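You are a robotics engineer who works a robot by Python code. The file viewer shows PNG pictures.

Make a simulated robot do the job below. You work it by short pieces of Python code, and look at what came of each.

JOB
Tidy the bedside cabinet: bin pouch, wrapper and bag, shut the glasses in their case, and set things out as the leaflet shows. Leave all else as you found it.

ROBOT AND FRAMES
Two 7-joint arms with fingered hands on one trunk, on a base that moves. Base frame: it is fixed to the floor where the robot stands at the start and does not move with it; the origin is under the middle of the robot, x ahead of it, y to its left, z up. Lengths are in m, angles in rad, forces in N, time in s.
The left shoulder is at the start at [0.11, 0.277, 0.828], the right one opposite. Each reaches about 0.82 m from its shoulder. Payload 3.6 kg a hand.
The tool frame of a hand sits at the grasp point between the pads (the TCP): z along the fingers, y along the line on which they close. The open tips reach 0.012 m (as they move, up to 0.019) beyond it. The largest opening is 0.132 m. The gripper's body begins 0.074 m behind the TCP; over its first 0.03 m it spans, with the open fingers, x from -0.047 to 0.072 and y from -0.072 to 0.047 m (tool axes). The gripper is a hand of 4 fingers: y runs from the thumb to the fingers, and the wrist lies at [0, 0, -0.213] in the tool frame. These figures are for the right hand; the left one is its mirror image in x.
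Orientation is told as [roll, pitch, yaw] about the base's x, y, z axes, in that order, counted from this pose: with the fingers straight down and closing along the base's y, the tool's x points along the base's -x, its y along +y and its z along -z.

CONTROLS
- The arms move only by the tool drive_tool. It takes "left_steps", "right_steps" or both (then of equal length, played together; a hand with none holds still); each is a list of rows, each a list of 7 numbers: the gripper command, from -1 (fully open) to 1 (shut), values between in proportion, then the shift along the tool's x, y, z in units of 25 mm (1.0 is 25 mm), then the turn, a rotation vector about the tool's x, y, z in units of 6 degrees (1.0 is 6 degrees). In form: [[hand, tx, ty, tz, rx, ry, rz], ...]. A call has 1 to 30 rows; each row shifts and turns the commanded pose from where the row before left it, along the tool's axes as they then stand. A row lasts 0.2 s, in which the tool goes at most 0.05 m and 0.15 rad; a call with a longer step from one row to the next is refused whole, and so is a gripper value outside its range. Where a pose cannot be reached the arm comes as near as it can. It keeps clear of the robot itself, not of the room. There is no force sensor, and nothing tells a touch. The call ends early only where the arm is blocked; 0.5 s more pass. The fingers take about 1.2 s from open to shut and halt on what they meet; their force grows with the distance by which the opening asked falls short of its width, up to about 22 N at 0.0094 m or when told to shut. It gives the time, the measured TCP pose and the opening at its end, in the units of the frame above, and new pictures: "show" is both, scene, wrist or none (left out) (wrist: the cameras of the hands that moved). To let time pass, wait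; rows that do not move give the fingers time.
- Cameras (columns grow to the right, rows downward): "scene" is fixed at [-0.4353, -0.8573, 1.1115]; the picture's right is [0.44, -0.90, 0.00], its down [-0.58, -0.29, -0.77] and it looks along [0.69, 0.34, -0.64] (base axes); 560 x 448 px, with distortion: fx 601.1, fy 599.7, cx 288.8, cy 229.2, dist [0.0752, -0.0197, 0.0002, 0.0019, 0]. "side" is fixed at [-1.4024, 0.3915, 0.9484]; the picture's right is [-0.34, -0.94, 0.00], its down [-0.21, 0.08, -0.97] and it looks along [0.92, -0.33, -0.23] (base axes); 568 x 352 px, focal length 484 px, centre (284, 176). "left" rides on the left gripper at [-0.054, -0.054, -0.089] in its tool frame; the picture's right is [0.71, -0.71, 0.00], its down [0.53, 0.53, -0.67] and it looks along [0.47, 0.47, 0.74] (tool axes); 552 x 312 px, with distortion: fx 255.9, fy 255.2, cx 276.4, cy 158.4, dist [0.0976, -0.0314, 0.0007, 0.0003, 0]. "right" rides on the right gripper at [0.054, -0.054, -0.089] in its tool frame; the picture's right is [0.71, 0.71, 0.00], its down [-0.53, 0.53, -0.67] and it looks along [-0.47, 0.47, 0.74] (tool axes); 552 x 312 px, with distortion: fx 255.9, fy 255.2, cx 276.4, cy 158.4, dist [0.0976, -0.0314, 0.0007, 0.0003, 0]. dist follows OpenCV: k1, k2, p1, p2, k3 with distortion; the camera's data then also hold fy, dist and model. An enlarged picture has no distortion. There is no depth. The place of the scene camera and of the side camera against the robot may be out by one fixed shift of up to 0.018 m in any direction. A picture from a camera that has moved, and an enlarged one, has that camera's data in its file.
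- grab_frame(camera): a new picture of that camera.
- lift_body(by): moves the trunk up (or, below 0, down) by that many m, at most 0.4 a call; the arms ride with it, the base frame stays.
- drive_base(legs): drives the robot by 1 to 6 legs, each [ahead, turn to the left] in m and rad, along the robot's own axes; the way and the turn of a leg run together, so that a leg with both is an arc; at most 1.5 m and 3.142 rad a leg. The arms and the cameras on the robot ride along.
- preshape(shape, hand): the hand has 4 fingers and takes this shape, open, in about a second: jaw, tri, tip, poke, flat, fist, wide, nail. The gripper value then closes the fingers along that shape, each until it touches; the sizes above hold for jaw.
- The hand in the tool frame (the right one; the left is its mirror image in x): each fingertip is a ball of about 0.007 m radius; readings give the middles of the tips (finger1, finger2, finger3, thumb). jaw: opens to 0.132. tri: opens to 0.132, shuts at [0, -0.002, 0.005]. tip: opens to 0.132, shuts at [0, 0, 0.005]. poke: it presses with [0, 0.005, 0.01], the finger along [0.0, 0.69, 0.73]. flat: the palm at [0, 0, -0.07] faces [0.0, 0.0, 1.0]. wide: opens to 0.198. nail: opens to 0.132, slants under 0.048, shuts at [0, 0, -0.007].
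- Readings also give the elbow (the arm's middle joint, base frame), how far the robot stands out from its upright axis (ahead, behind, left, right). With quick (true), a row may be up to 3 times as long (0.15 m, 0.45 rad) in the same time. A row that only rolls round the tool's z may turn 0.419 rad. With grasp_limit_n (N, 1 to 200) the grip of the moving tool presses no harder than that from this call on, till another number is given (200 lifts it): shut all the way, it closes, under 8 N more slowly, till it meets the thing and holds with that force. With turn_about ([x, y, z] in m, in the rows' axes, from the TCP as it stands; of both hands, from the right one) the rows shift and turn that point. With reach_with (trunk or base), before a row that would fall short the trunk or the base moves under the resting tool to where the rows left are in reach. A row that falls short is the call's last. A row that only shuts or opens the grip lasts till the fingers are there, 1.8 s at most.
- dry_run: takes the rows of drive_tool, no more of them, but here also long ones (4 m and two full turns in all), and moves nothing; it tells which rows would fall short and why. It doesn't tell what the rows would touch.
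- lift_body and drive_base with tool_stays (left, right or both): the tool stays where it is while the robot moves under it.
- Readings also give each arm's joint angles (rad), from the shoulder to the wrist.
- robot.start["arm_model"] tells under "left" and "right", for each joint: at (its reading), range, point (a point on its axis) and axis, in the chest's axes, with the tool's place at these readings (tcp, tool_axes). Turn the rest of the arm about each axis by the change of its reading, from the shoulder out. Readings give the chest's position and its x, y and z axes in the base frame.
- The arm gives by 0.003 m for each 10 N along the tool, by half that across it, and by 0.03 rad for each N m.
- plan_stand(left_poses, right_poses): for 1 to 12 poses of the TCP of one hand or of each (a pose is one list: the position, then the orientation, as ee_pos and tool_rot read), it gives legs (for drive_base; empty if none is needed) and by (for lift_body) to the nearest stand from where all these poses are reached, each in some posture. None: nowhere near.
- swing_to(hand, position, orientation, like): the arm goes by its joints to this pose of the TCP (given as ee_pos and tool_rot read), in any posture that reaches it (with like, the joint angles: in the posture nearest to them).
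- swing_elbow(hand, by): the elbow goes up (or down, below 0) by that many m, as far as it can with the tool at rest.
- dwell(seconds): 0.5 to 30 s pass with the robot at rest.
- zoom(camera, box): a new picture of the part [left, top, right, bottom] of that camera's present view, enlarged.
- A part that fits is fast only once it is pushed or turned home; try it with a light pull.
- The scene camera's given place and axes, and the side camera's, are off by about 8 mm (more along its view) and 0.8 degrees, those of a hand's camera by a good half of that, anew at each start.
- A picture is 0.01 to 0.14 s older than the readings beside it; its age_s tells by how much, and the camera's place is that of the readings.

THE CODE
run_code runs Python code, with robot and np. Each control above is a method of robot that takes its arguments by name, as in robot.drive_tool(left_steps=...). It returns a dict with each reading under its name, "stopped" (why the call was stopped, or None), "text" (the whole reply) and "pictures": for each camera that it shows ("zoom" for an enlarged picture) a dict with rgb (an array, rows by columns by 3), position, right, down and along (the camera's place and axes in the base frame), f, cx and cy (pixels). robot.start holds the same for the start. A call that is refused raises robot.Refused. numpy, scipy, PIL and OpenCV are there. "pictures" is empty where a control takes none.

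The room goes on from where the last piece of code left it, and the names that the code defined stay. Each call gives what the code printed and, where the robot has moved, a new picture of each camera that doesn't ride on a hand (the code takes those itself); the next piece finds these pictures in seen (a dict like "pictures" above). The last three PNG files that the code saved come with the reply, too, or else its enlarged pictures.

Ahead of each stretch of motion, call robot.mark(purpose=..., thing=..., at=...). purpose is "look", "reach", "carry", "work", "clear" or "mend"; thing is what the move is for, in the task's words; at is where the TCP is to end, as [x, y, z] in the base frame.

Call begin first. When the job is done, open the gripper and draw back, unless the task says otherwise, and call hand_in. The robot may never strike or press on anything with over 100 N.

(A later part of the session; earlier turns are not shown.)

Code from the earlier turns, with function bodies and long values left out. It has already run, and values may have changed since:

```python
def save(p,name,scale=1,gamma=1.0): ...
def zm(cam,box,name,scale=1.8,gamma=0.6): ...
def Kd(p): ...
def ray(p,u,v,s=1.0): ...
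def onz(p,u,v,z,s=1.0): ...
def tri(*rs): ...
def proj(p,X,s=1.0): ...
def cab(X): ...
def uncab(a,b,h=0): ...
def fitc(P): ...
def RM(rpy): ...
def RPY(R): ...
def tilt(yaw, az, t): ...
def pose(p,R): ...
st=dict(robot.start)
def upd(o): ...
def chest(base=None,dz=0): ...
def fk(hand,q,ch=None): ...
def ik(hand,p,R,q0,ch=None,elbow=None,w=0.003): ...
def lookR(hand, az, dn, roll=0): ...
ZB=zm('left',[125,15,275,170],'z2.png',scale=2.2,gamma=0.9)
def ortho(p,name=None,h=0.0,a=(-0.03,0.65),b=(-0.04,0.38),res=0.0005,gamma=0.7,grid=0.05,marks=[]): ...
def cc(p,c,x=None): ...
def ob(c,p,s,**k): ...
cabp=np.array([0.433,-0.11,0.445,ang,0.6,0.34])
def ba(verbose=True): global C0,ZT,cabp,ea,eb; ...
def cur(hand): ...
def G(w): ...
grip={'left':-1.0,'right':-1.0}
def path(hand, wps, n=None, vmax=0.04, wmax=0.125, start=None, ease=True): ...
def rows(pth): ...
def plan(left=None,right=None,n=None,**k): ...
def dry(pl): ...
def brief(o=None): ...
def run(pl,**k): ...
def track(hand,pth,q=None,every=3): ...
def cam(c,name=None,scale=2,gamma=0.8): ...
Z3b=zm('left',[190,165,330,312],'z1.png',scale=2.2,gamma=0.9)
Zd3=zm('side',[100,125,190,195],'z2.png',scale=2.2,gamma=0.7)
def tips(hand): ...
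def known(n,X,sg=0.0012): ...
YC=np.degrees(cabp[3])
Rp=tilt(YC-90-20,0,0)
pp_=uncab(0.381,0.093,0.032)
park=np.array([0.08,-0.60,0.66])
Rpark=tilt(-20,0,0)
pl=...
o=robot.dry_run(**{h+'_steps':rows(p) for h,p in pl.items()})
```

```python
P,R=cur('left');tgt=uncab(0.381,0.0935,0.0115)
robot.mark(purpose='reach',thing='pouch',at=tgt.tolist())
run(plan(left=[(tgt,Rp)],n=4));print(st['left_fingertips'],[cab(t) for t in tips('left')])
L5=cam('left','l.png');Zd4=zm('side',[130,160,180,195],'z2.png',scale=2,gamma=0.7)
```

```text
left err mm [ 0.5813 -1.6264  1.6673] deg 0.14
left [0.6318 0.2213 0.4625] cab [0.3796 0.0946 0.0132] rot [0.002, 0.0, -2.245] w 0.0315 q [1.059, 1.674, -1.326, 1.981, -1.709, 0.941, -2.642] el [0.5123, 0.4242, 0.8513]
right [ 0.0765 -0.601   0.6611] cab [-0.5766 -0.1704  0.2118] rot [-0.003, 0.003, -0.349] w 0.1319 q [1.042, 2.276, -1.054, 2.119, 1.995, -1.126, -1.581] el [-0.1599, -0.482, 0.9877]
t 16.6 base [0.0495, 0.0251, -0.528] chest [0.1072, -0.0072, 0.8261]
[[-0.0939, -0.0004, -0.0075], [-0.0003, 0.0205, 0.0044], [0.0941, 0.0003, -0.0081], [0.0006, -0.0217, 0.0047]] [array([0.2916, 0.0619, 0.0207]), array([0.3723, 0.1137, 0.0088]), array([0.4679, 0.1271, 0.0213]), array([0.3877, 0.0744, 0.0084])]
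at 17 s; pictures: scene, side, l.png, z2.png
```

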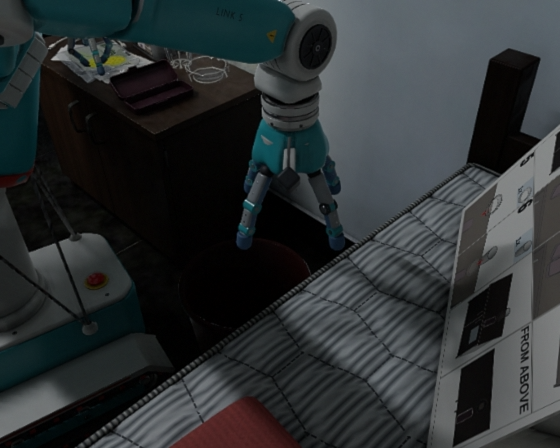

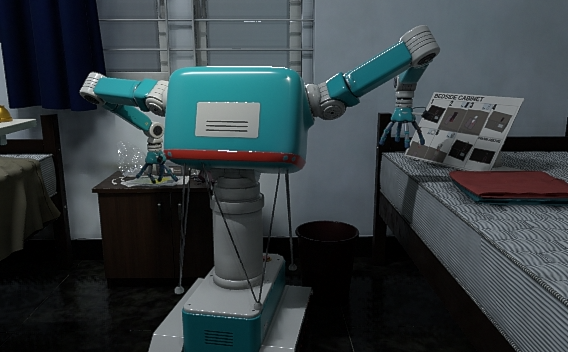

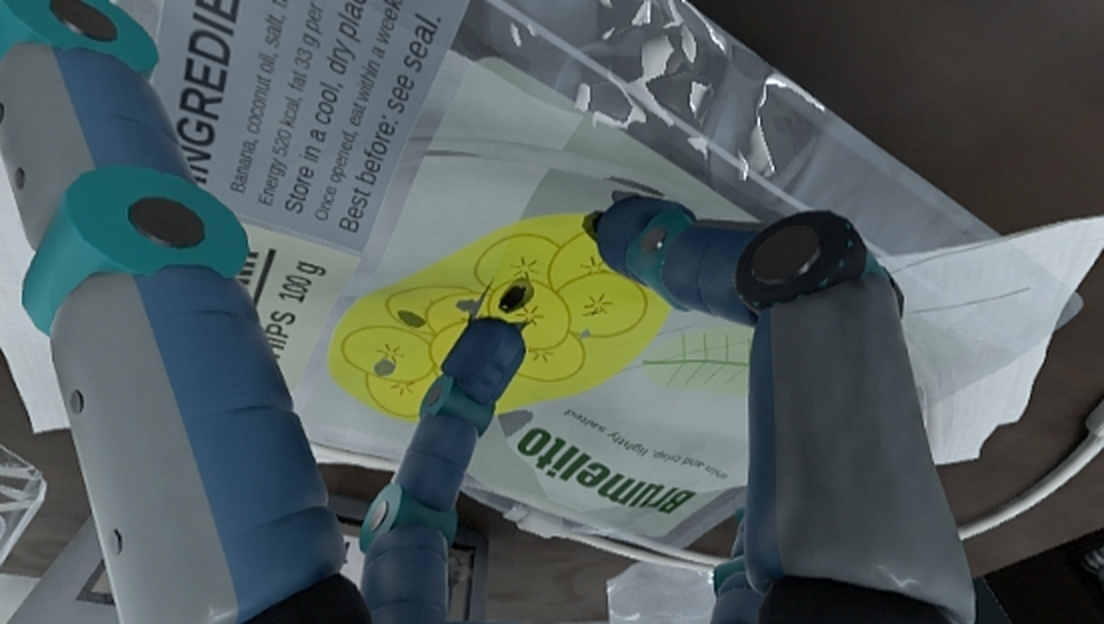

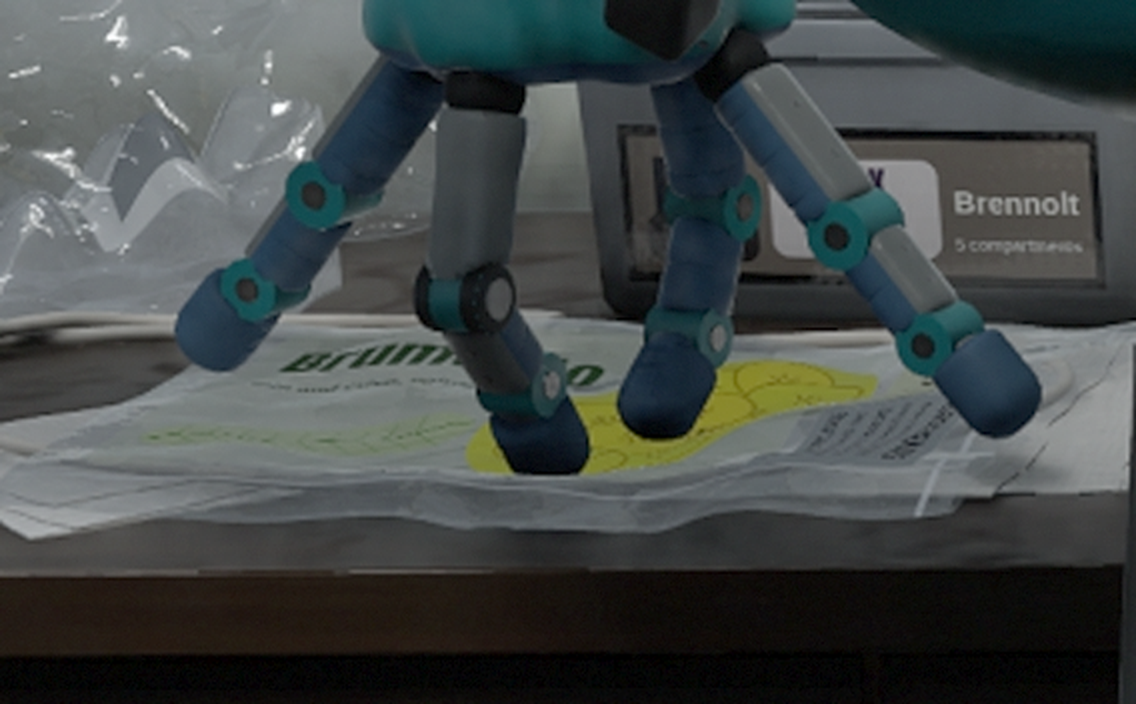

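```python
robot.mark(purpose='reach',thing='pouch',at=cur('left')[0].tolist())
rw=[[G(0.02),0,0,0.03,0,0,0],[G(0.01),0,0,0,0,0,0],[1,0,0,0,0,0,0],[1,0,0,0,0,0,0]]
o=upd(robot.drive_tool(left_steps=rw));grip['left']=1.0;brief(o);print(st['left_fingertips'])
L5=cam('left','l.png');Zd4=zm('side',[130,160,180,195],'z2.png',scale=2,gamma=0.7)
```

```text
left [0.6291 0.2223 0.4611] cab [0.3797 0.0917 0.0118] rot [0.0, 0.0, -2.245] w 0.0281 q [1.058, 1.674, -1.328, 1.984, -1.712, 0.939, -2.639] el [0.5093, 0.4246, 0.8496]
right [ 0.0766 -0.6008  0.6611] cab [-0.5764 -0.1703  0.2118] rot [-0.003, 0.003, -0.349] w 0.1319 q [1.042, 2.278, -1.054, 2.119, 1.995, -1.126, -1.581] el [-0.1599, -0.482, 0.9877]
t 18.2 base [0.0495, 0.0251, -0.528] chest [0.1074, -0.0071, 0.8259]
[[-0.0924, 0.0003, -0.0063], [0.0008, 0.0155, 0.0043], [0.0933, -0.0002, -0.0059], [-0.0004, -0.0176, 0.0033]]
at 18 s; pictures: scene, side, l.png, z2.png
```

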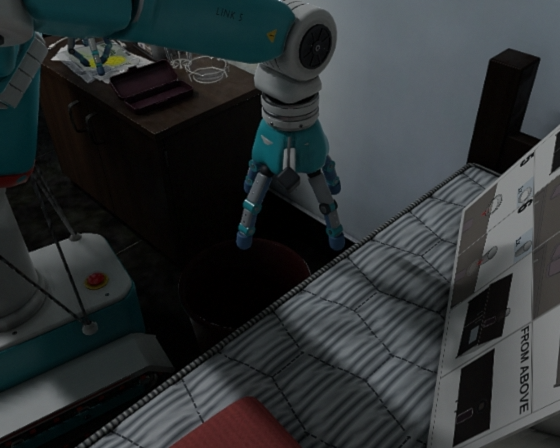

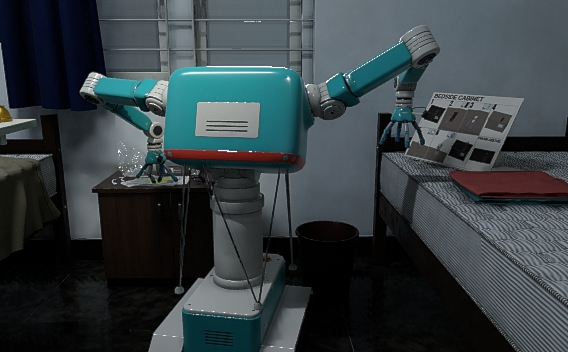

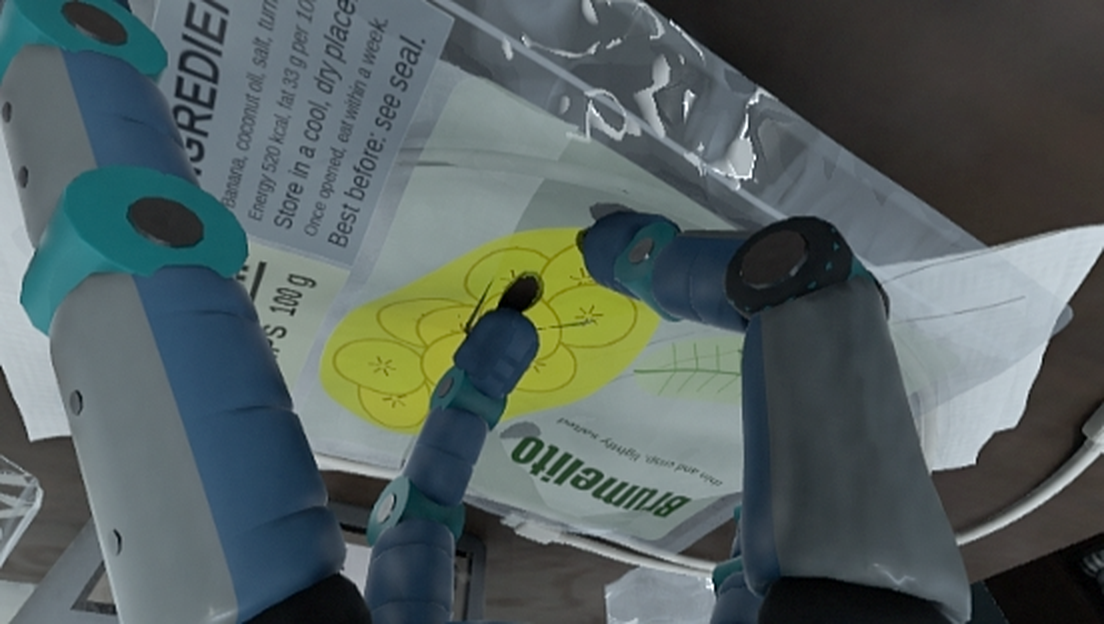

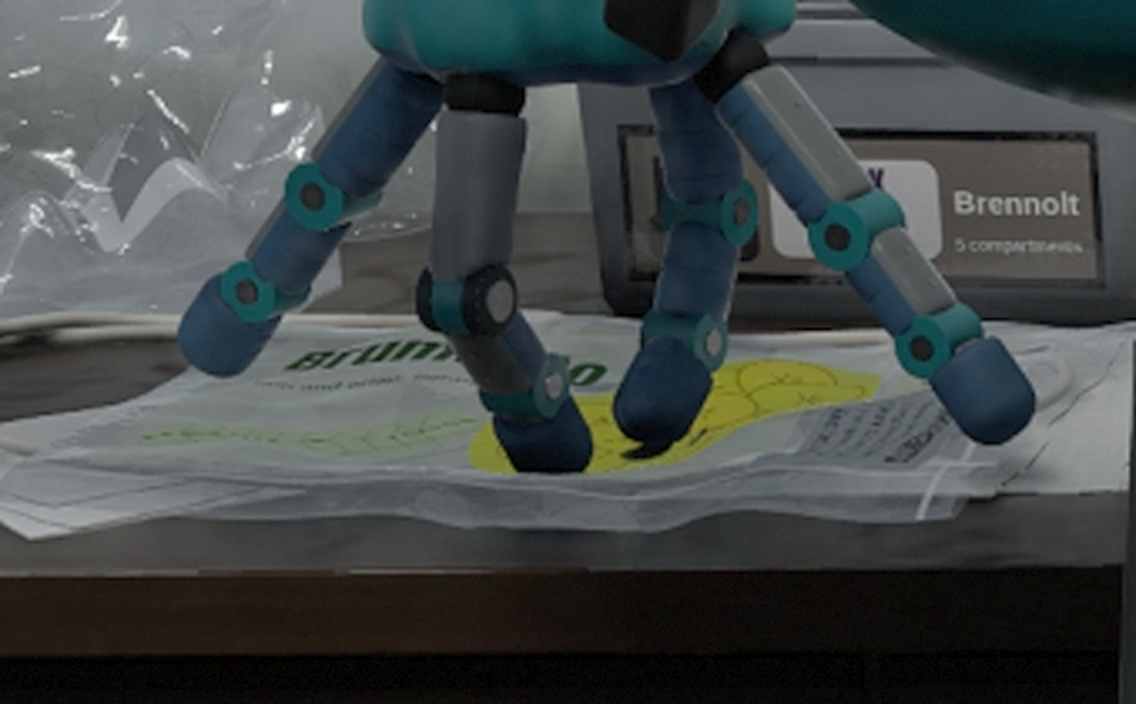

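```python
rw=[[1,0,0,-0.03,0,0,0],[1,0,0,-0.03,0,0,0],[1,0,0,-0.02,0,0,0]]
o=upd(robot.drive_tool(left_steps=rw));brief(o);print(st['left_fingertips'])
L5=cam('left','l.png');Zd4=zm('side',[130,160,180,195],'z2.png',scale=2,gamma=0.7)
```

```text
left [0.6291 0.2222 0.4614] cab [0.3796 0.0917 0.0121] rot [0.0, 0.0, -2.245] w 0.0268 q [1.058, 1.674, -1.328, 1.984, -1.71, 0.939, -2.642] el [0.5093, 0.4246, 0.8496]
right [ 0.0766 -0.6008  0.6612] cab [-0.5764 -0.1703  0.2119] rot [-0.003, 0.003, -0.349] w 0.1319 q [1.044, 2.278, -1.054, 2.119, 1.995, -1.126, -1.581] el [-0.1599, -0.482, 0.9877]
t 18.9 base [0.0495, 0.0251, -0.528] chest [0.1074, -0.0071, 0.8259]
[[-0.093, -0.0001, -0.0066], [0.0008, 0.0155, 0.0043], [0.0937, 0.0001, -0.0069], [0.0, -0.0191, 0.0041]]
at 19 s; pictures: scene, side, l.png, z2.png
```

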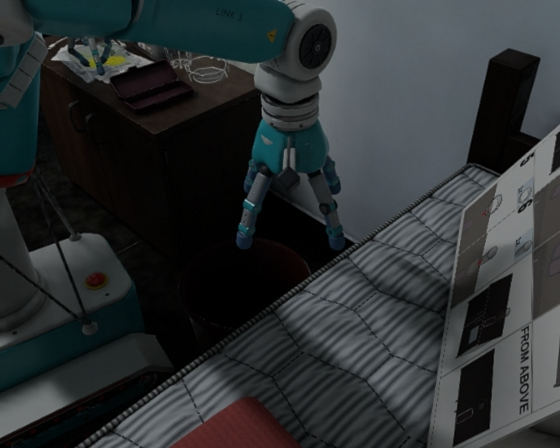

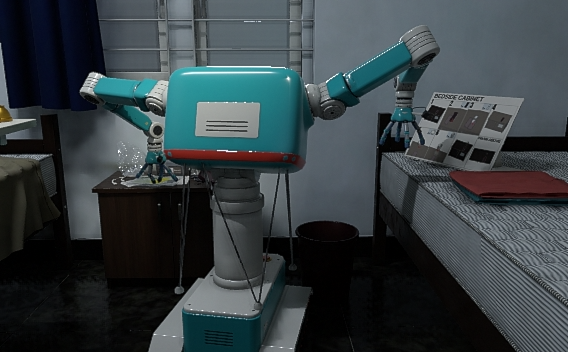

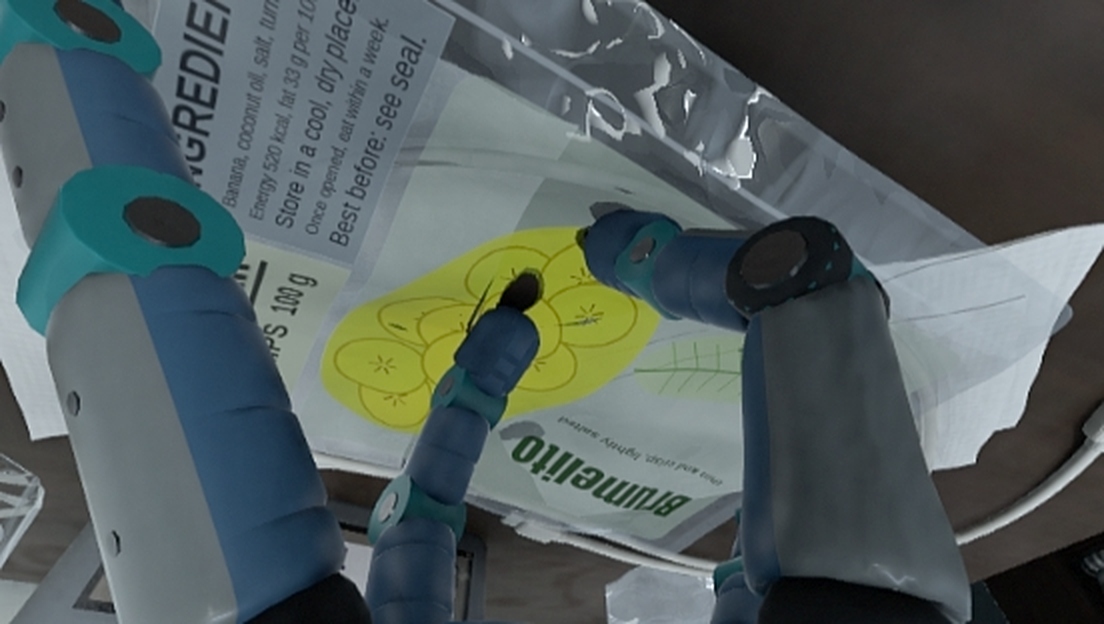

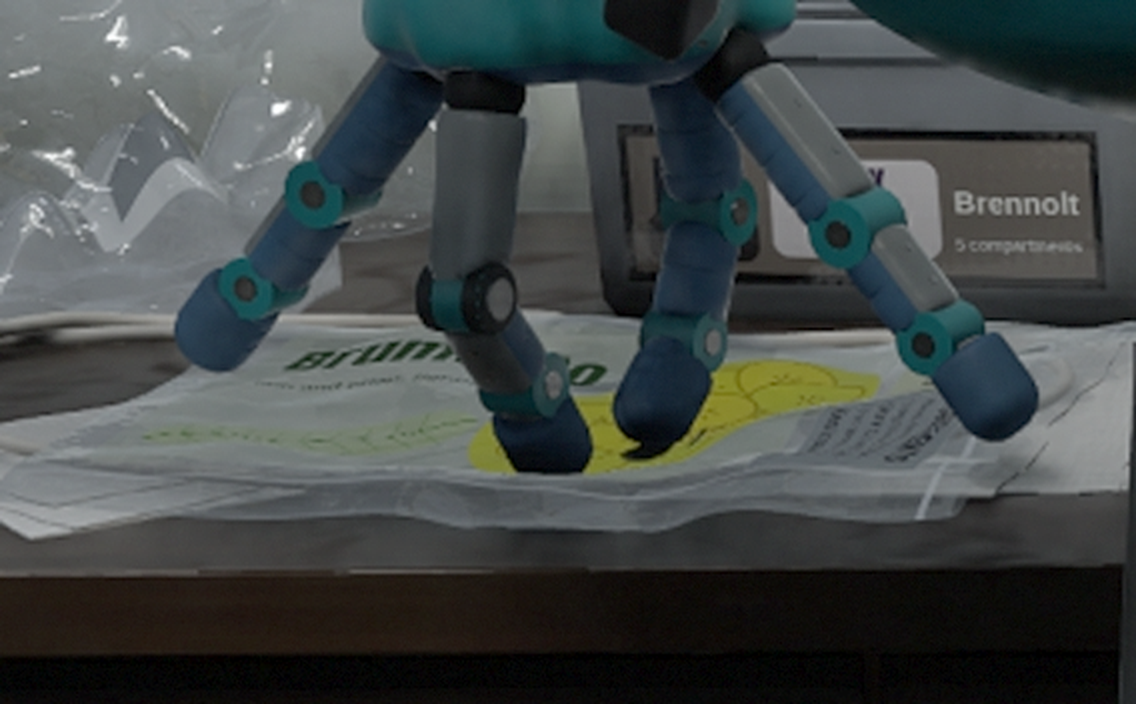

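```python
rw=[[1,0,0,-0.04,0,0,0]]*3
o=upd(robot.drive_tool(left_steps=rw));brief(o);print(st['left_fingertips'])
L5=cam('left','l.png');Zd4=zm('side',[130,160,180,195],'z2.png',scale=2,gamma=0.7)
```

```text
left [0.629  0.2225 0.4626] cab [0.3799 0.0915 0.0133] rot [0.0, -0.002, -2.246] w 0.0243 q [1.058, 1.677, -1.326, 1.986, -1.707, 0.939, -2.644] el [0.5124, 0.4236, 0.851]
right [ 0.0767 -0.6009  0.6614] cab [-0.5764 -0.1702  0.2121] rot [-0.003, 0.003, -0.349] w 0.1319 q [1.044, 2.278, -1.054, 2.119, 1.995, -1.126, -1.581] el [-0.1599, -0.482, 0.9877]
t 19.7 base [0.0495, 0.0251, -0.528] chest [0.1075, -0.0072, 0.8258]
[[-0.0942, 0.0002, -0.0072], [-0.0003, 0.0147, 0.0046], [0.0937, 0.0001, -0.0069], [0.0007, -0.0204, 0.0037]]
at 20 s; pictures: scene, side, l.png, z2.png
```

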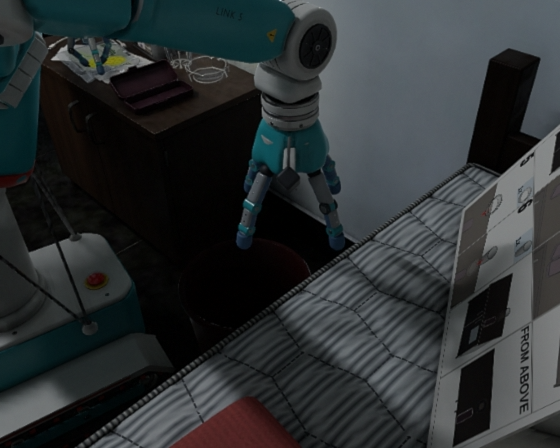

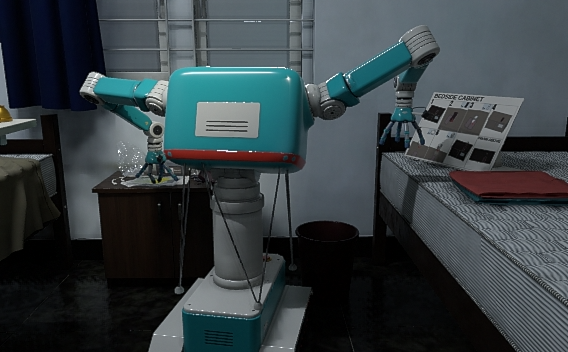

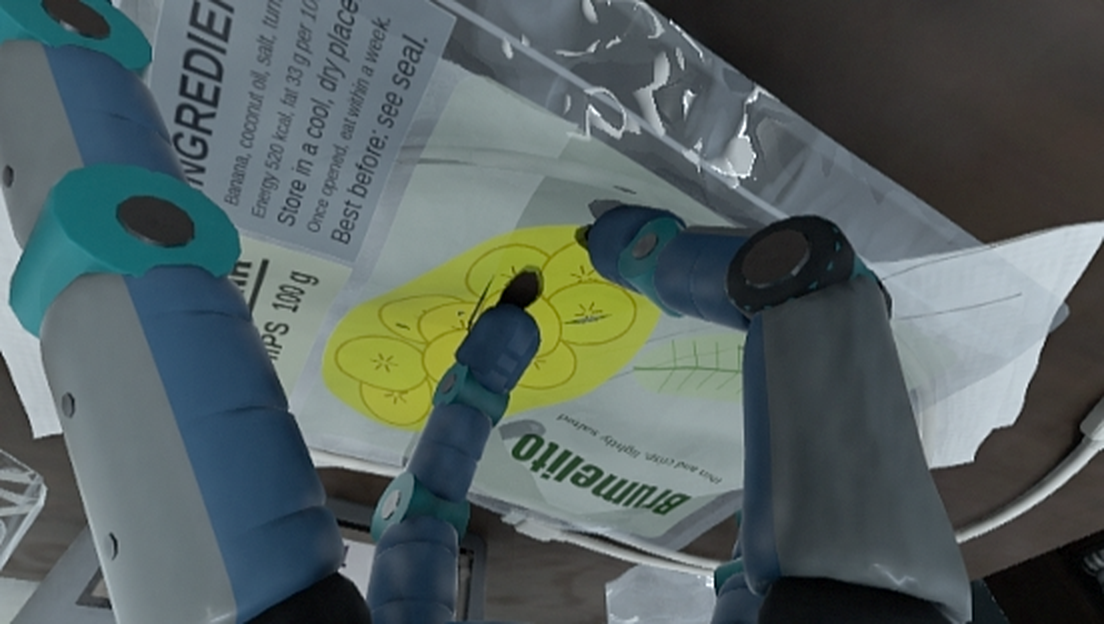

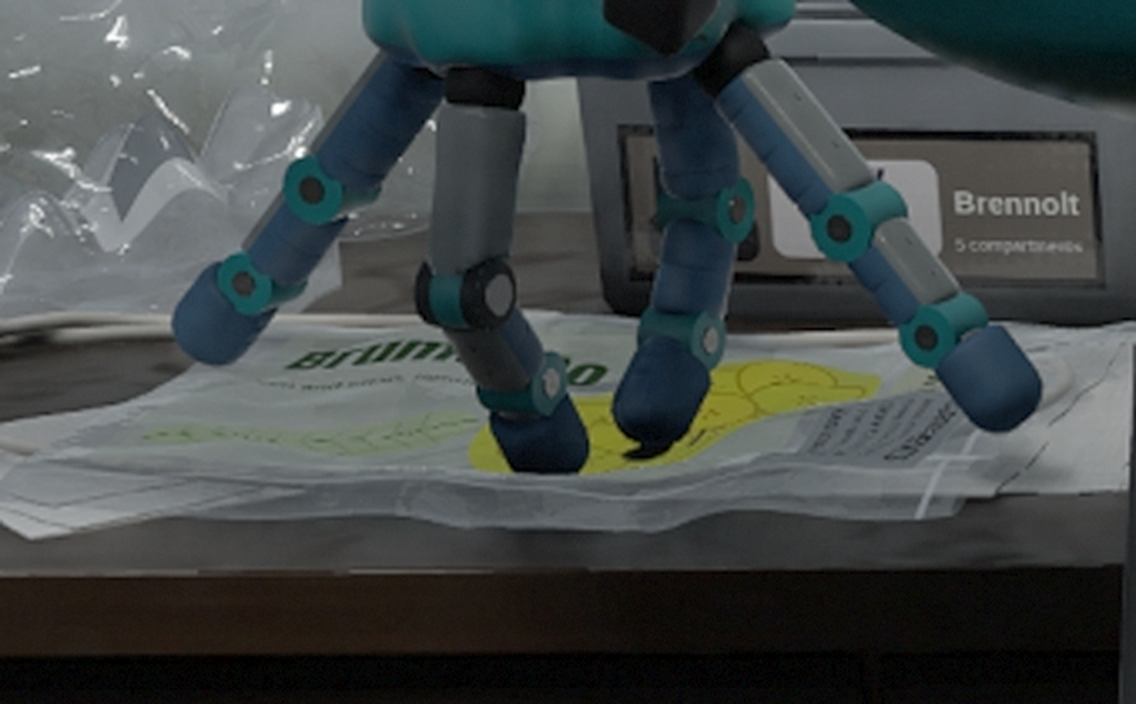

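```python
robot.mark(purpose='carry',thing='pouch',at=(cur('left')[0]+[0,0,0.025]).tolist())
rw=[[1,0,0,-0.15,0,0,0],[1,0,0,-0.25,0,0,0],[1,0,0,-0.3,0,0,0],[1,0,0,-0.3,0,0,0]]
o=upd(robot.drive_tool(left_steps=rw));brief(o);print(st['left_fingertips'])
L5=cam('left','l.png');Zd4=zm('side',[110,150,190,195],'z2.png',scale=2,gamma=0.7)
```

```text
STOPPED stopped in row 4 (left hand): the arm was blocked; the commanded pose is now the measured one
left [0.6227 0.2233 0.4673] cab [0.3786 0.0853 0.018 ] rot [-0.023, -0.01, -2.252] w 0.0211 q [1.063, 1.688, -1.316, 2.0, -1.676, 0.969, -2.66] el [0.5114, 0.4272, 0.8528]
right [ 0.0769 -0.6009  0.6617] cab [-0.5764 -0.17    0.2124] rot [-0.003, 0.003, -0.349] w 0.1319 q [1.044, 2.279, -1.052, 2.119, 1.997, -1.127, -1.583] el [-0.1623, -0.4805, 0.9898]
t 21.5 base [0.0495, 0.0251, -0.528] chest [0.1081, -0.0061, 0.8233]
[[-0.0934, -0.0006, -0.0069], [0.0002, 0.0109, 0.0041], [0.0937, 0.0001, -0.0069], [-0.0003, -0.0175, 0.0039]]
at 22 s; pictures: scene, side, l.png, z2.png
```

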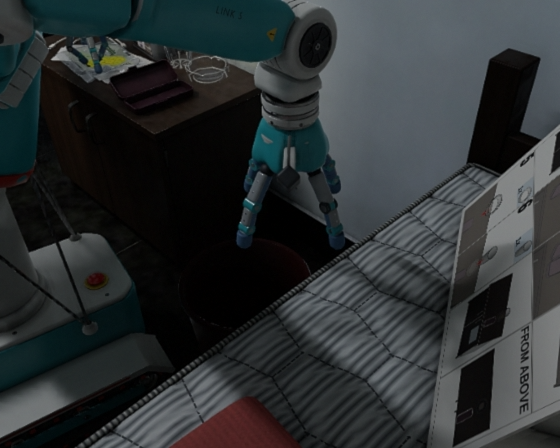

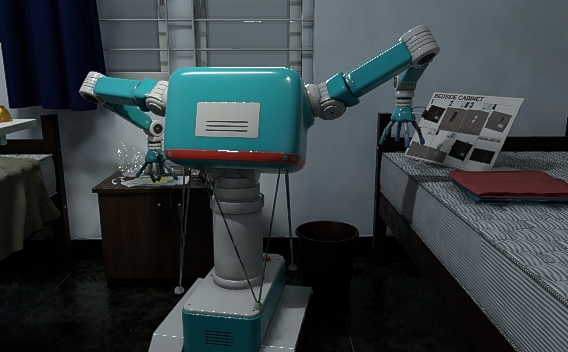

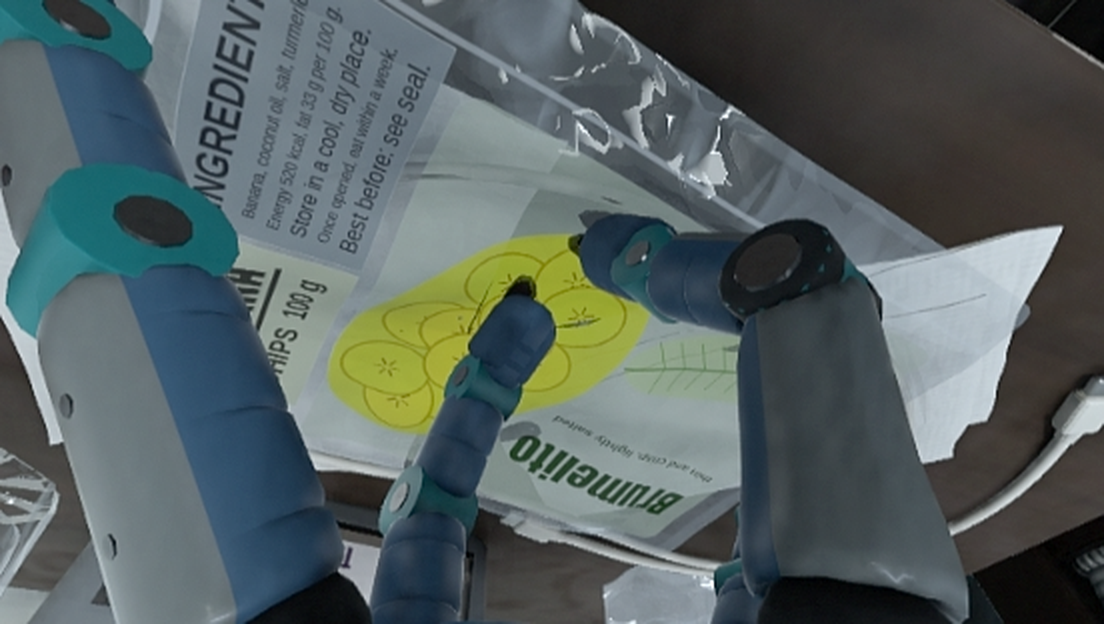

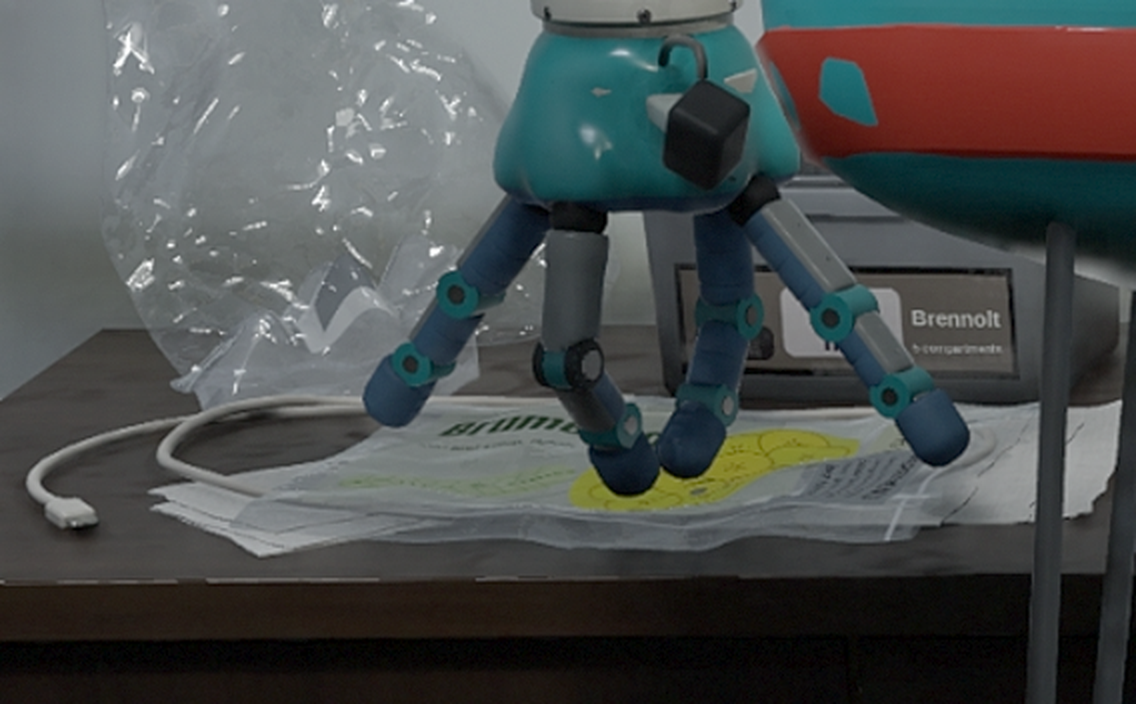

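```python
robot.mark(purpose='mend',thing='pouch',at=cur('left')[0].tolist())
rw=[[G(0.04),0,0,0,0,0,0]]
o=upd(robot.drive_tool(left_steps=rw));grip['left']=G(0.04);brief(o);print(st['left_fingertips'],[cab(t) for t in tips('left')])
L5=cam('left','l.png');Zd4=zm('side',[130,160,180,195],'z2.png',scale=2,gamma=0.7);zm('scene',[60,35,140,95],'z3.png');
```

```text
left [0.6224 0.2247 0.4652] cab [0.3799 0.0846 0.0159] rot [-0.028, -0.014, -2.249] w 0.0395 q [1.052, 1.679, -1.312, 1.993, -1.677, 0.969, -2.66] el [0.5136, 0.425, 0.8515]
right [ 0.0772 -0.5981  0.6573] cab [-0.5736 -0.1706  0.208 ] rot [0.0, 0.008, -0.348] w 0.132 q [1.04, 2.272, -1.056, 2.119, 1.993, -1.126, -1.581] el [-0.1583, -0.479, 0.9869]
t 27.4 base [0.0495, 0.0251, -0.528] chest [0.1074, -0.0059, 0.8253]
[[-0.0954, 0.0007, -0.0084], [0.0011, 0.0236, 0.0052], [0.0959, 0.0001, -0.0089], [0.0007, -0.0286, 0.0044]] [array([0.2902, 0.0524, 0.0256]), array([0.3727, 0.1069, 0.01  ]), array([0.4698, 0.1182, 0.0234]), array([0.3905, 0.0579, 0.0123])]
at 27 s; pictures: scene, side, l.png, z2.png, z3.png
```

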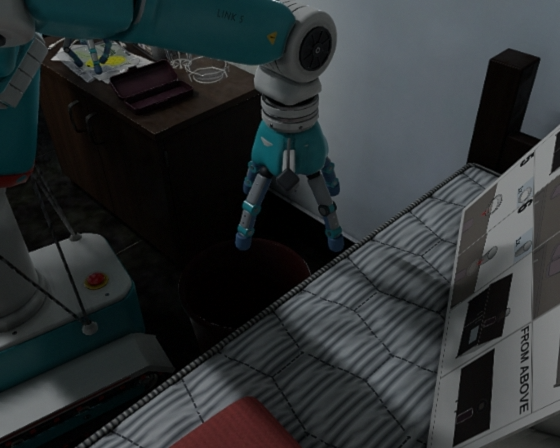

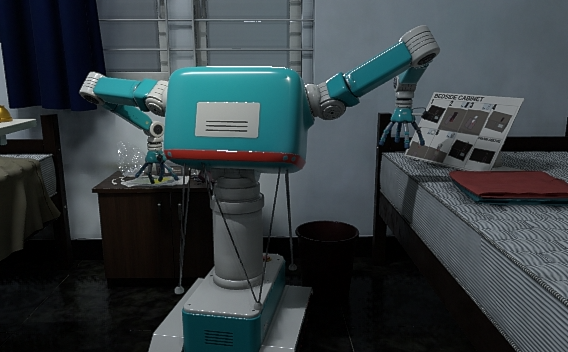

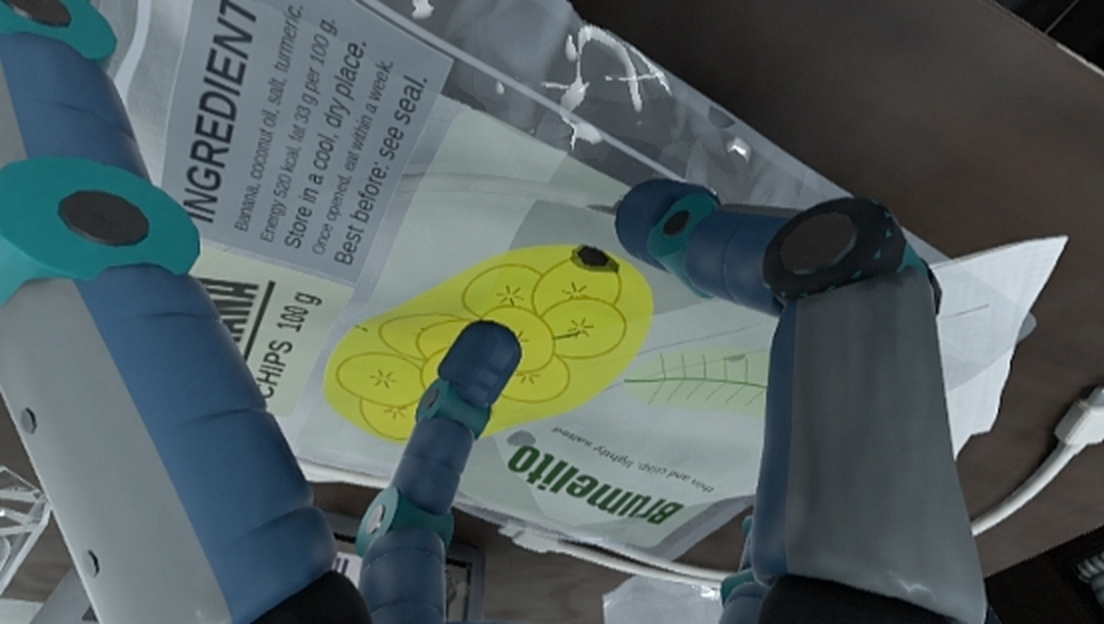

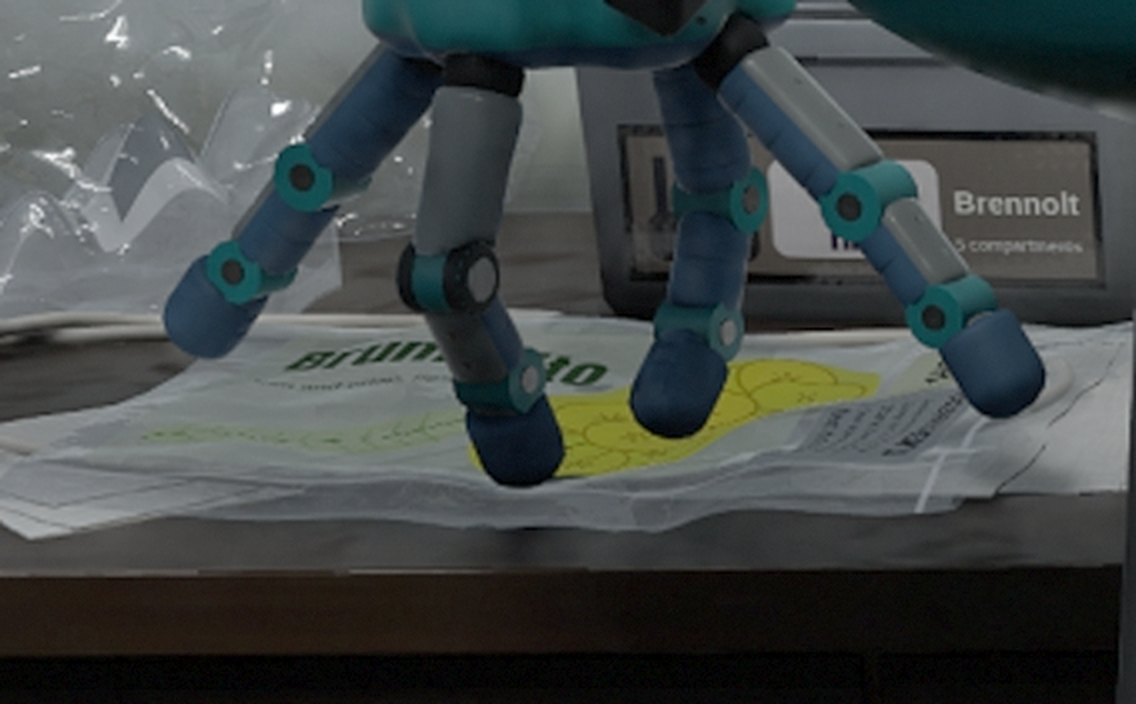

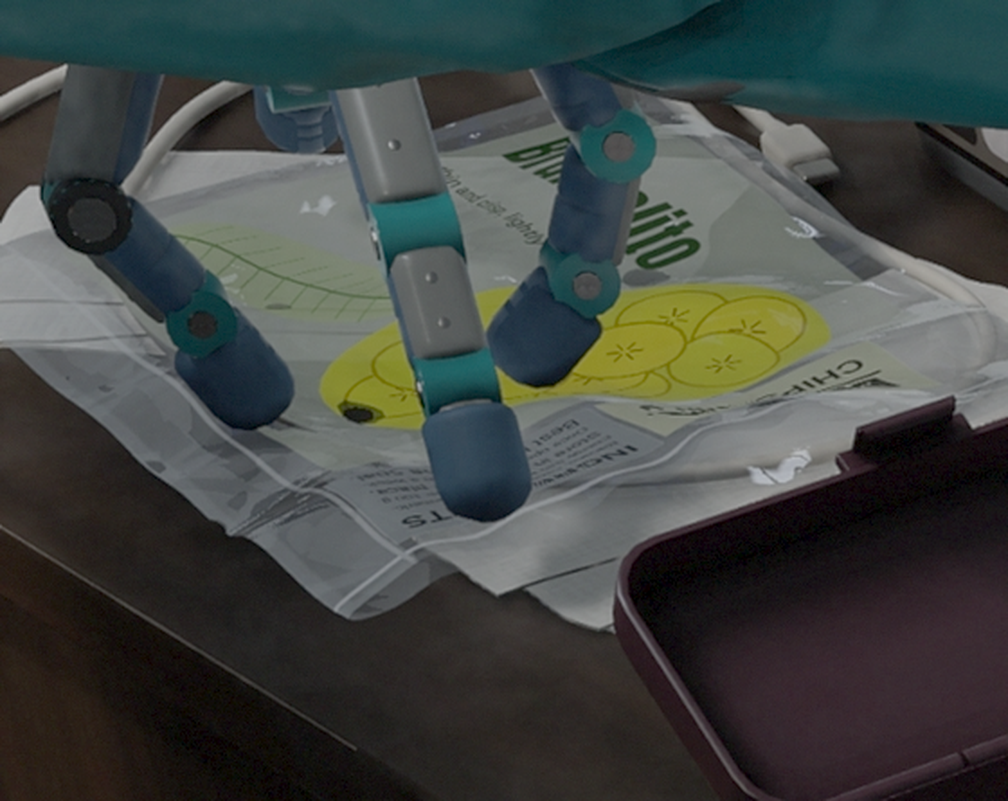

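```python
P,R=cur('left');tgt=P+[0,0,0.022]
robot.mark(purpose='mend',thing='pouch',at=tgt.tolist())
run(plan(left=[(tgt,Rp)],n=4));print(st['left_fingertips'])
L5=cam('left','l.png');Z5=zm('left',[215,85,345,175],'z1.png',scale=2,gamma=0.9);zm('scene',[80,45,125,80],'z3.png');
```

```text
left err mm [ -2.4  -3.9 -16.6] deg 1.23
left [0.62   0.2208 0.4706] cab [0.3754 0.0835 0.0213] rot [-0.019, -0.01, -2.242] w 0.0409 q [1.058, 1.702, -1.304, 2.028, -1.682, 0.972, -2.634] el [0.5079, 0.4293, 0.8538]
right [ 0.0766 -0.5978  0.6606] cab [-0.5735 -0.1713  0.2113] rot [0.001, 0.009, -0.346] w 0.132 q [1.047, 2.281, -1.054, 2.121, 2.002, -1.131, -1.587] el [-0.1613, -0.4789, 0.9835]
t 28.7 base [0.0494, 0.0251, -0.528] chest [0.1095, -0.0068, 0.8225]
[[-0.0954, 0.0007, -0.0084], [-0.0002, 0.025, 0.0052], [0.0959, 0.0001, -0.0089], [-0.0001, -0.029, 0.0057]]
at 29 s; pictures: scene, side, l.png, z1.png, z3.png
```

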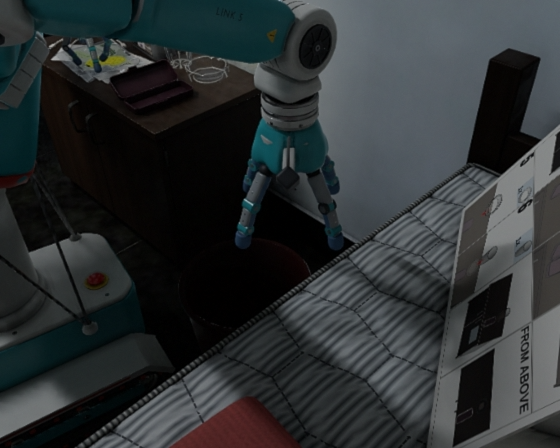

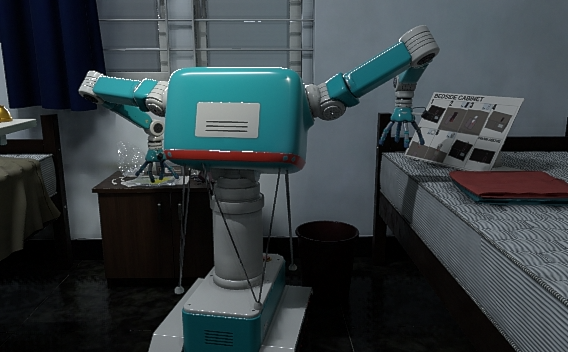

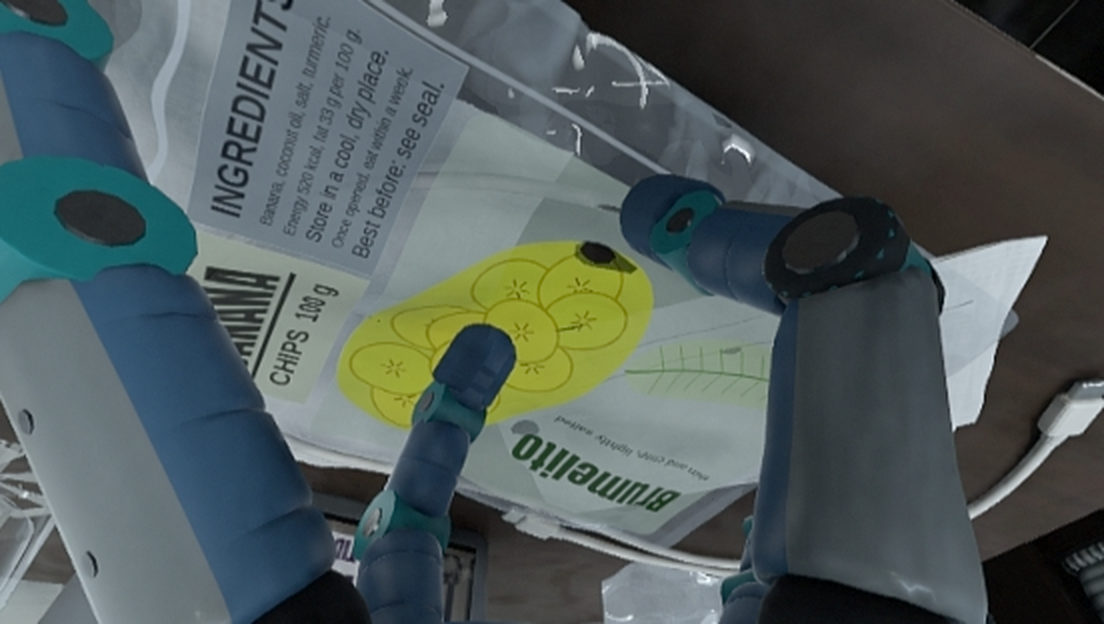

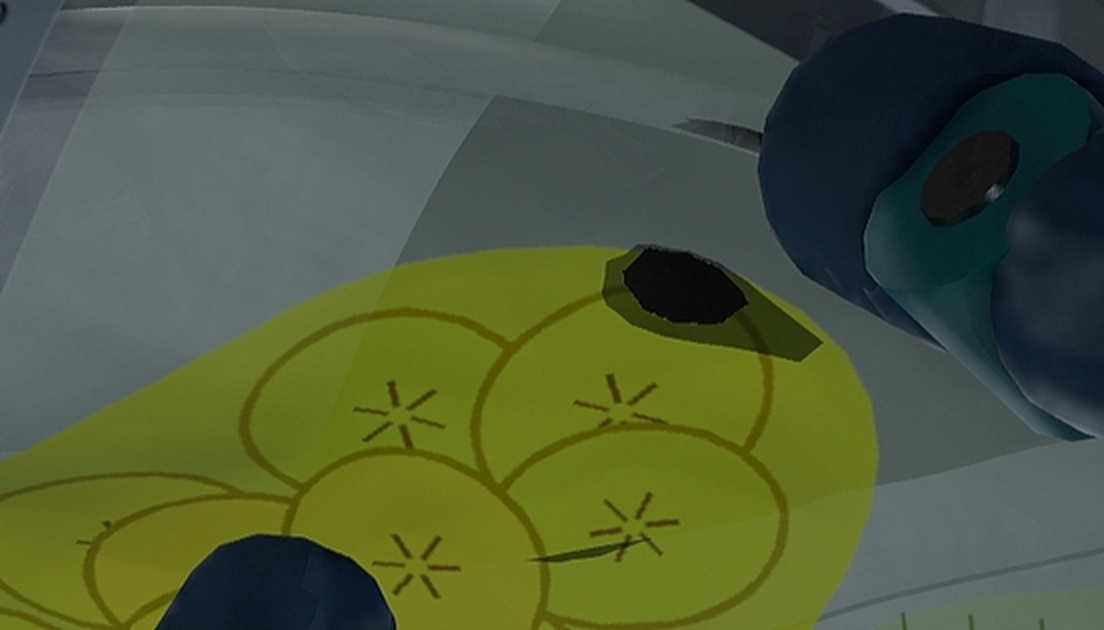

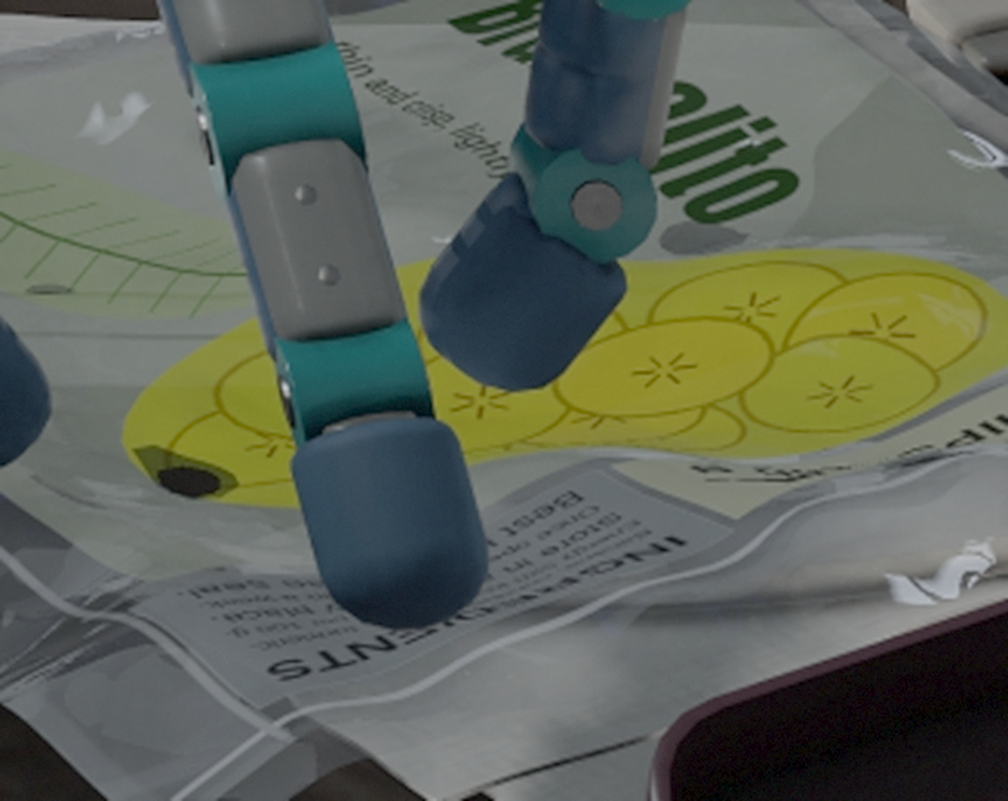

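```python
robot.mark(purpose='mend',thing='pouch',at=cur('left')[0].tolist())
rw=[[-0.3,0,0,0.3,0,0,0],[-1,0,0,0.25,0,0,0],[-1,0,0,0,0,0,0],[-1,0,0,0,0,0,0]]
o=upd(robot.drive_tool(left_steps=rw));grip['left']=-1.0;brief(o);print(st['left_fingertips'],[cab(t) for t in tips('left')]);print(o['text'])
L5=cam('left','l.png');zm('side',[60,55,200,200],'z2.png',scale=2,gamma=0.7);zm('scene',[60,35,140,95],'z3.png');
```

```text
left [0.621  0.2205 0.4754] cab [0.3754 0.0846 0.0261] rot [0.002, -0.01, -2.245] w 0.0389 q [1.054, 1.716, -1.295, 2.046, -1.695, 0.956, -2.621] el [0.5039, 0.4295, 0.8571]
right [ 0.0785 -0.5986  0.6631] cab [-0.5737 -0.1692  0.2138] rot [0.003, 0.007, -0.346] w 0.132 q [1.051, 2.286, -1.052, 2.121, 2.009, -1.133, -1.59] el [-0.1618, -0.4802, 0.9892]
t 30.0 base [0.0494, 0.0252, -0.528] chest [0.1094, -0.0071, 0.8229]
[[-0.0951, 0.0001, -0.009], [0.0001, 0.0408, 0.0103], [0.0959, 0.0001, -0.0089], [-0.0001, -0.0375, 0.007]] [array([0.2862, 0.052 , 0.036 ]), array([0.3614, 0.1229, 0.0158]), array([0.4656, 0.1176, 0.034 ]), array([0.3882, 0.0493, 0.019 ])]
time_s: 30.0
left_ee_pos: [0.621, 0.2205, 0.4754]
left_tool_rot: [0.002, -0.01, -2.245]
left_grip_width: 0.0389
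left_shape: tip
left_fingertips: [[-0.0951, 0.0001, -0.009], [0.0001, 0.0408, 0.0103], [0.0959, 0.0001, -0.0089], [-0.0001, -0.0375, 0.007]]
left_joint angles: [1.054, 1.716, -1.295, 2.046, -1.695, 0.956, -2.621]
left_elbow: [0.5039, 0.4295, 0.8571]
right_ee_pos: [0.0785, -0.5986, 0.6631]
right_tool_rot: [0.003, 0.007, -0.346]
right_grip_width: 0.132
right_shape: jaw
right_fingertips: [[0.0712, -0.0004, 0.0051], [-0.0001, 0.072, 0.005], [-0.0726, 0.0008, 0.0049], [0.0006, -0.0732, 0.005]]
right_joint angles: [1.051, 2.286, -1.052, 2.121, 2.009, -1.133, -1.59]
right_elbow: [-0.1618, -0.4802, 0.9892]
left joints allow a turn about the tool's z of: [0.349, -5.585]
trunk travel left (down, up): [-0.102, 0.574]
robot x, y, heading: [0.0494, 0.0252, -0.528]
stands out: [0.457, 0.261, 0.653, 0.613]
chest position: [0.1094, -0.0071, 0.8229]
chest axes: [[0.8172, -0.4811, -0.3175], [0.507, 0.862, -0.0011], [0.2742, -0.1601, 0.9483]]
at 31 s; pictures: scene, side, l.png, z2.png, z3.png
```

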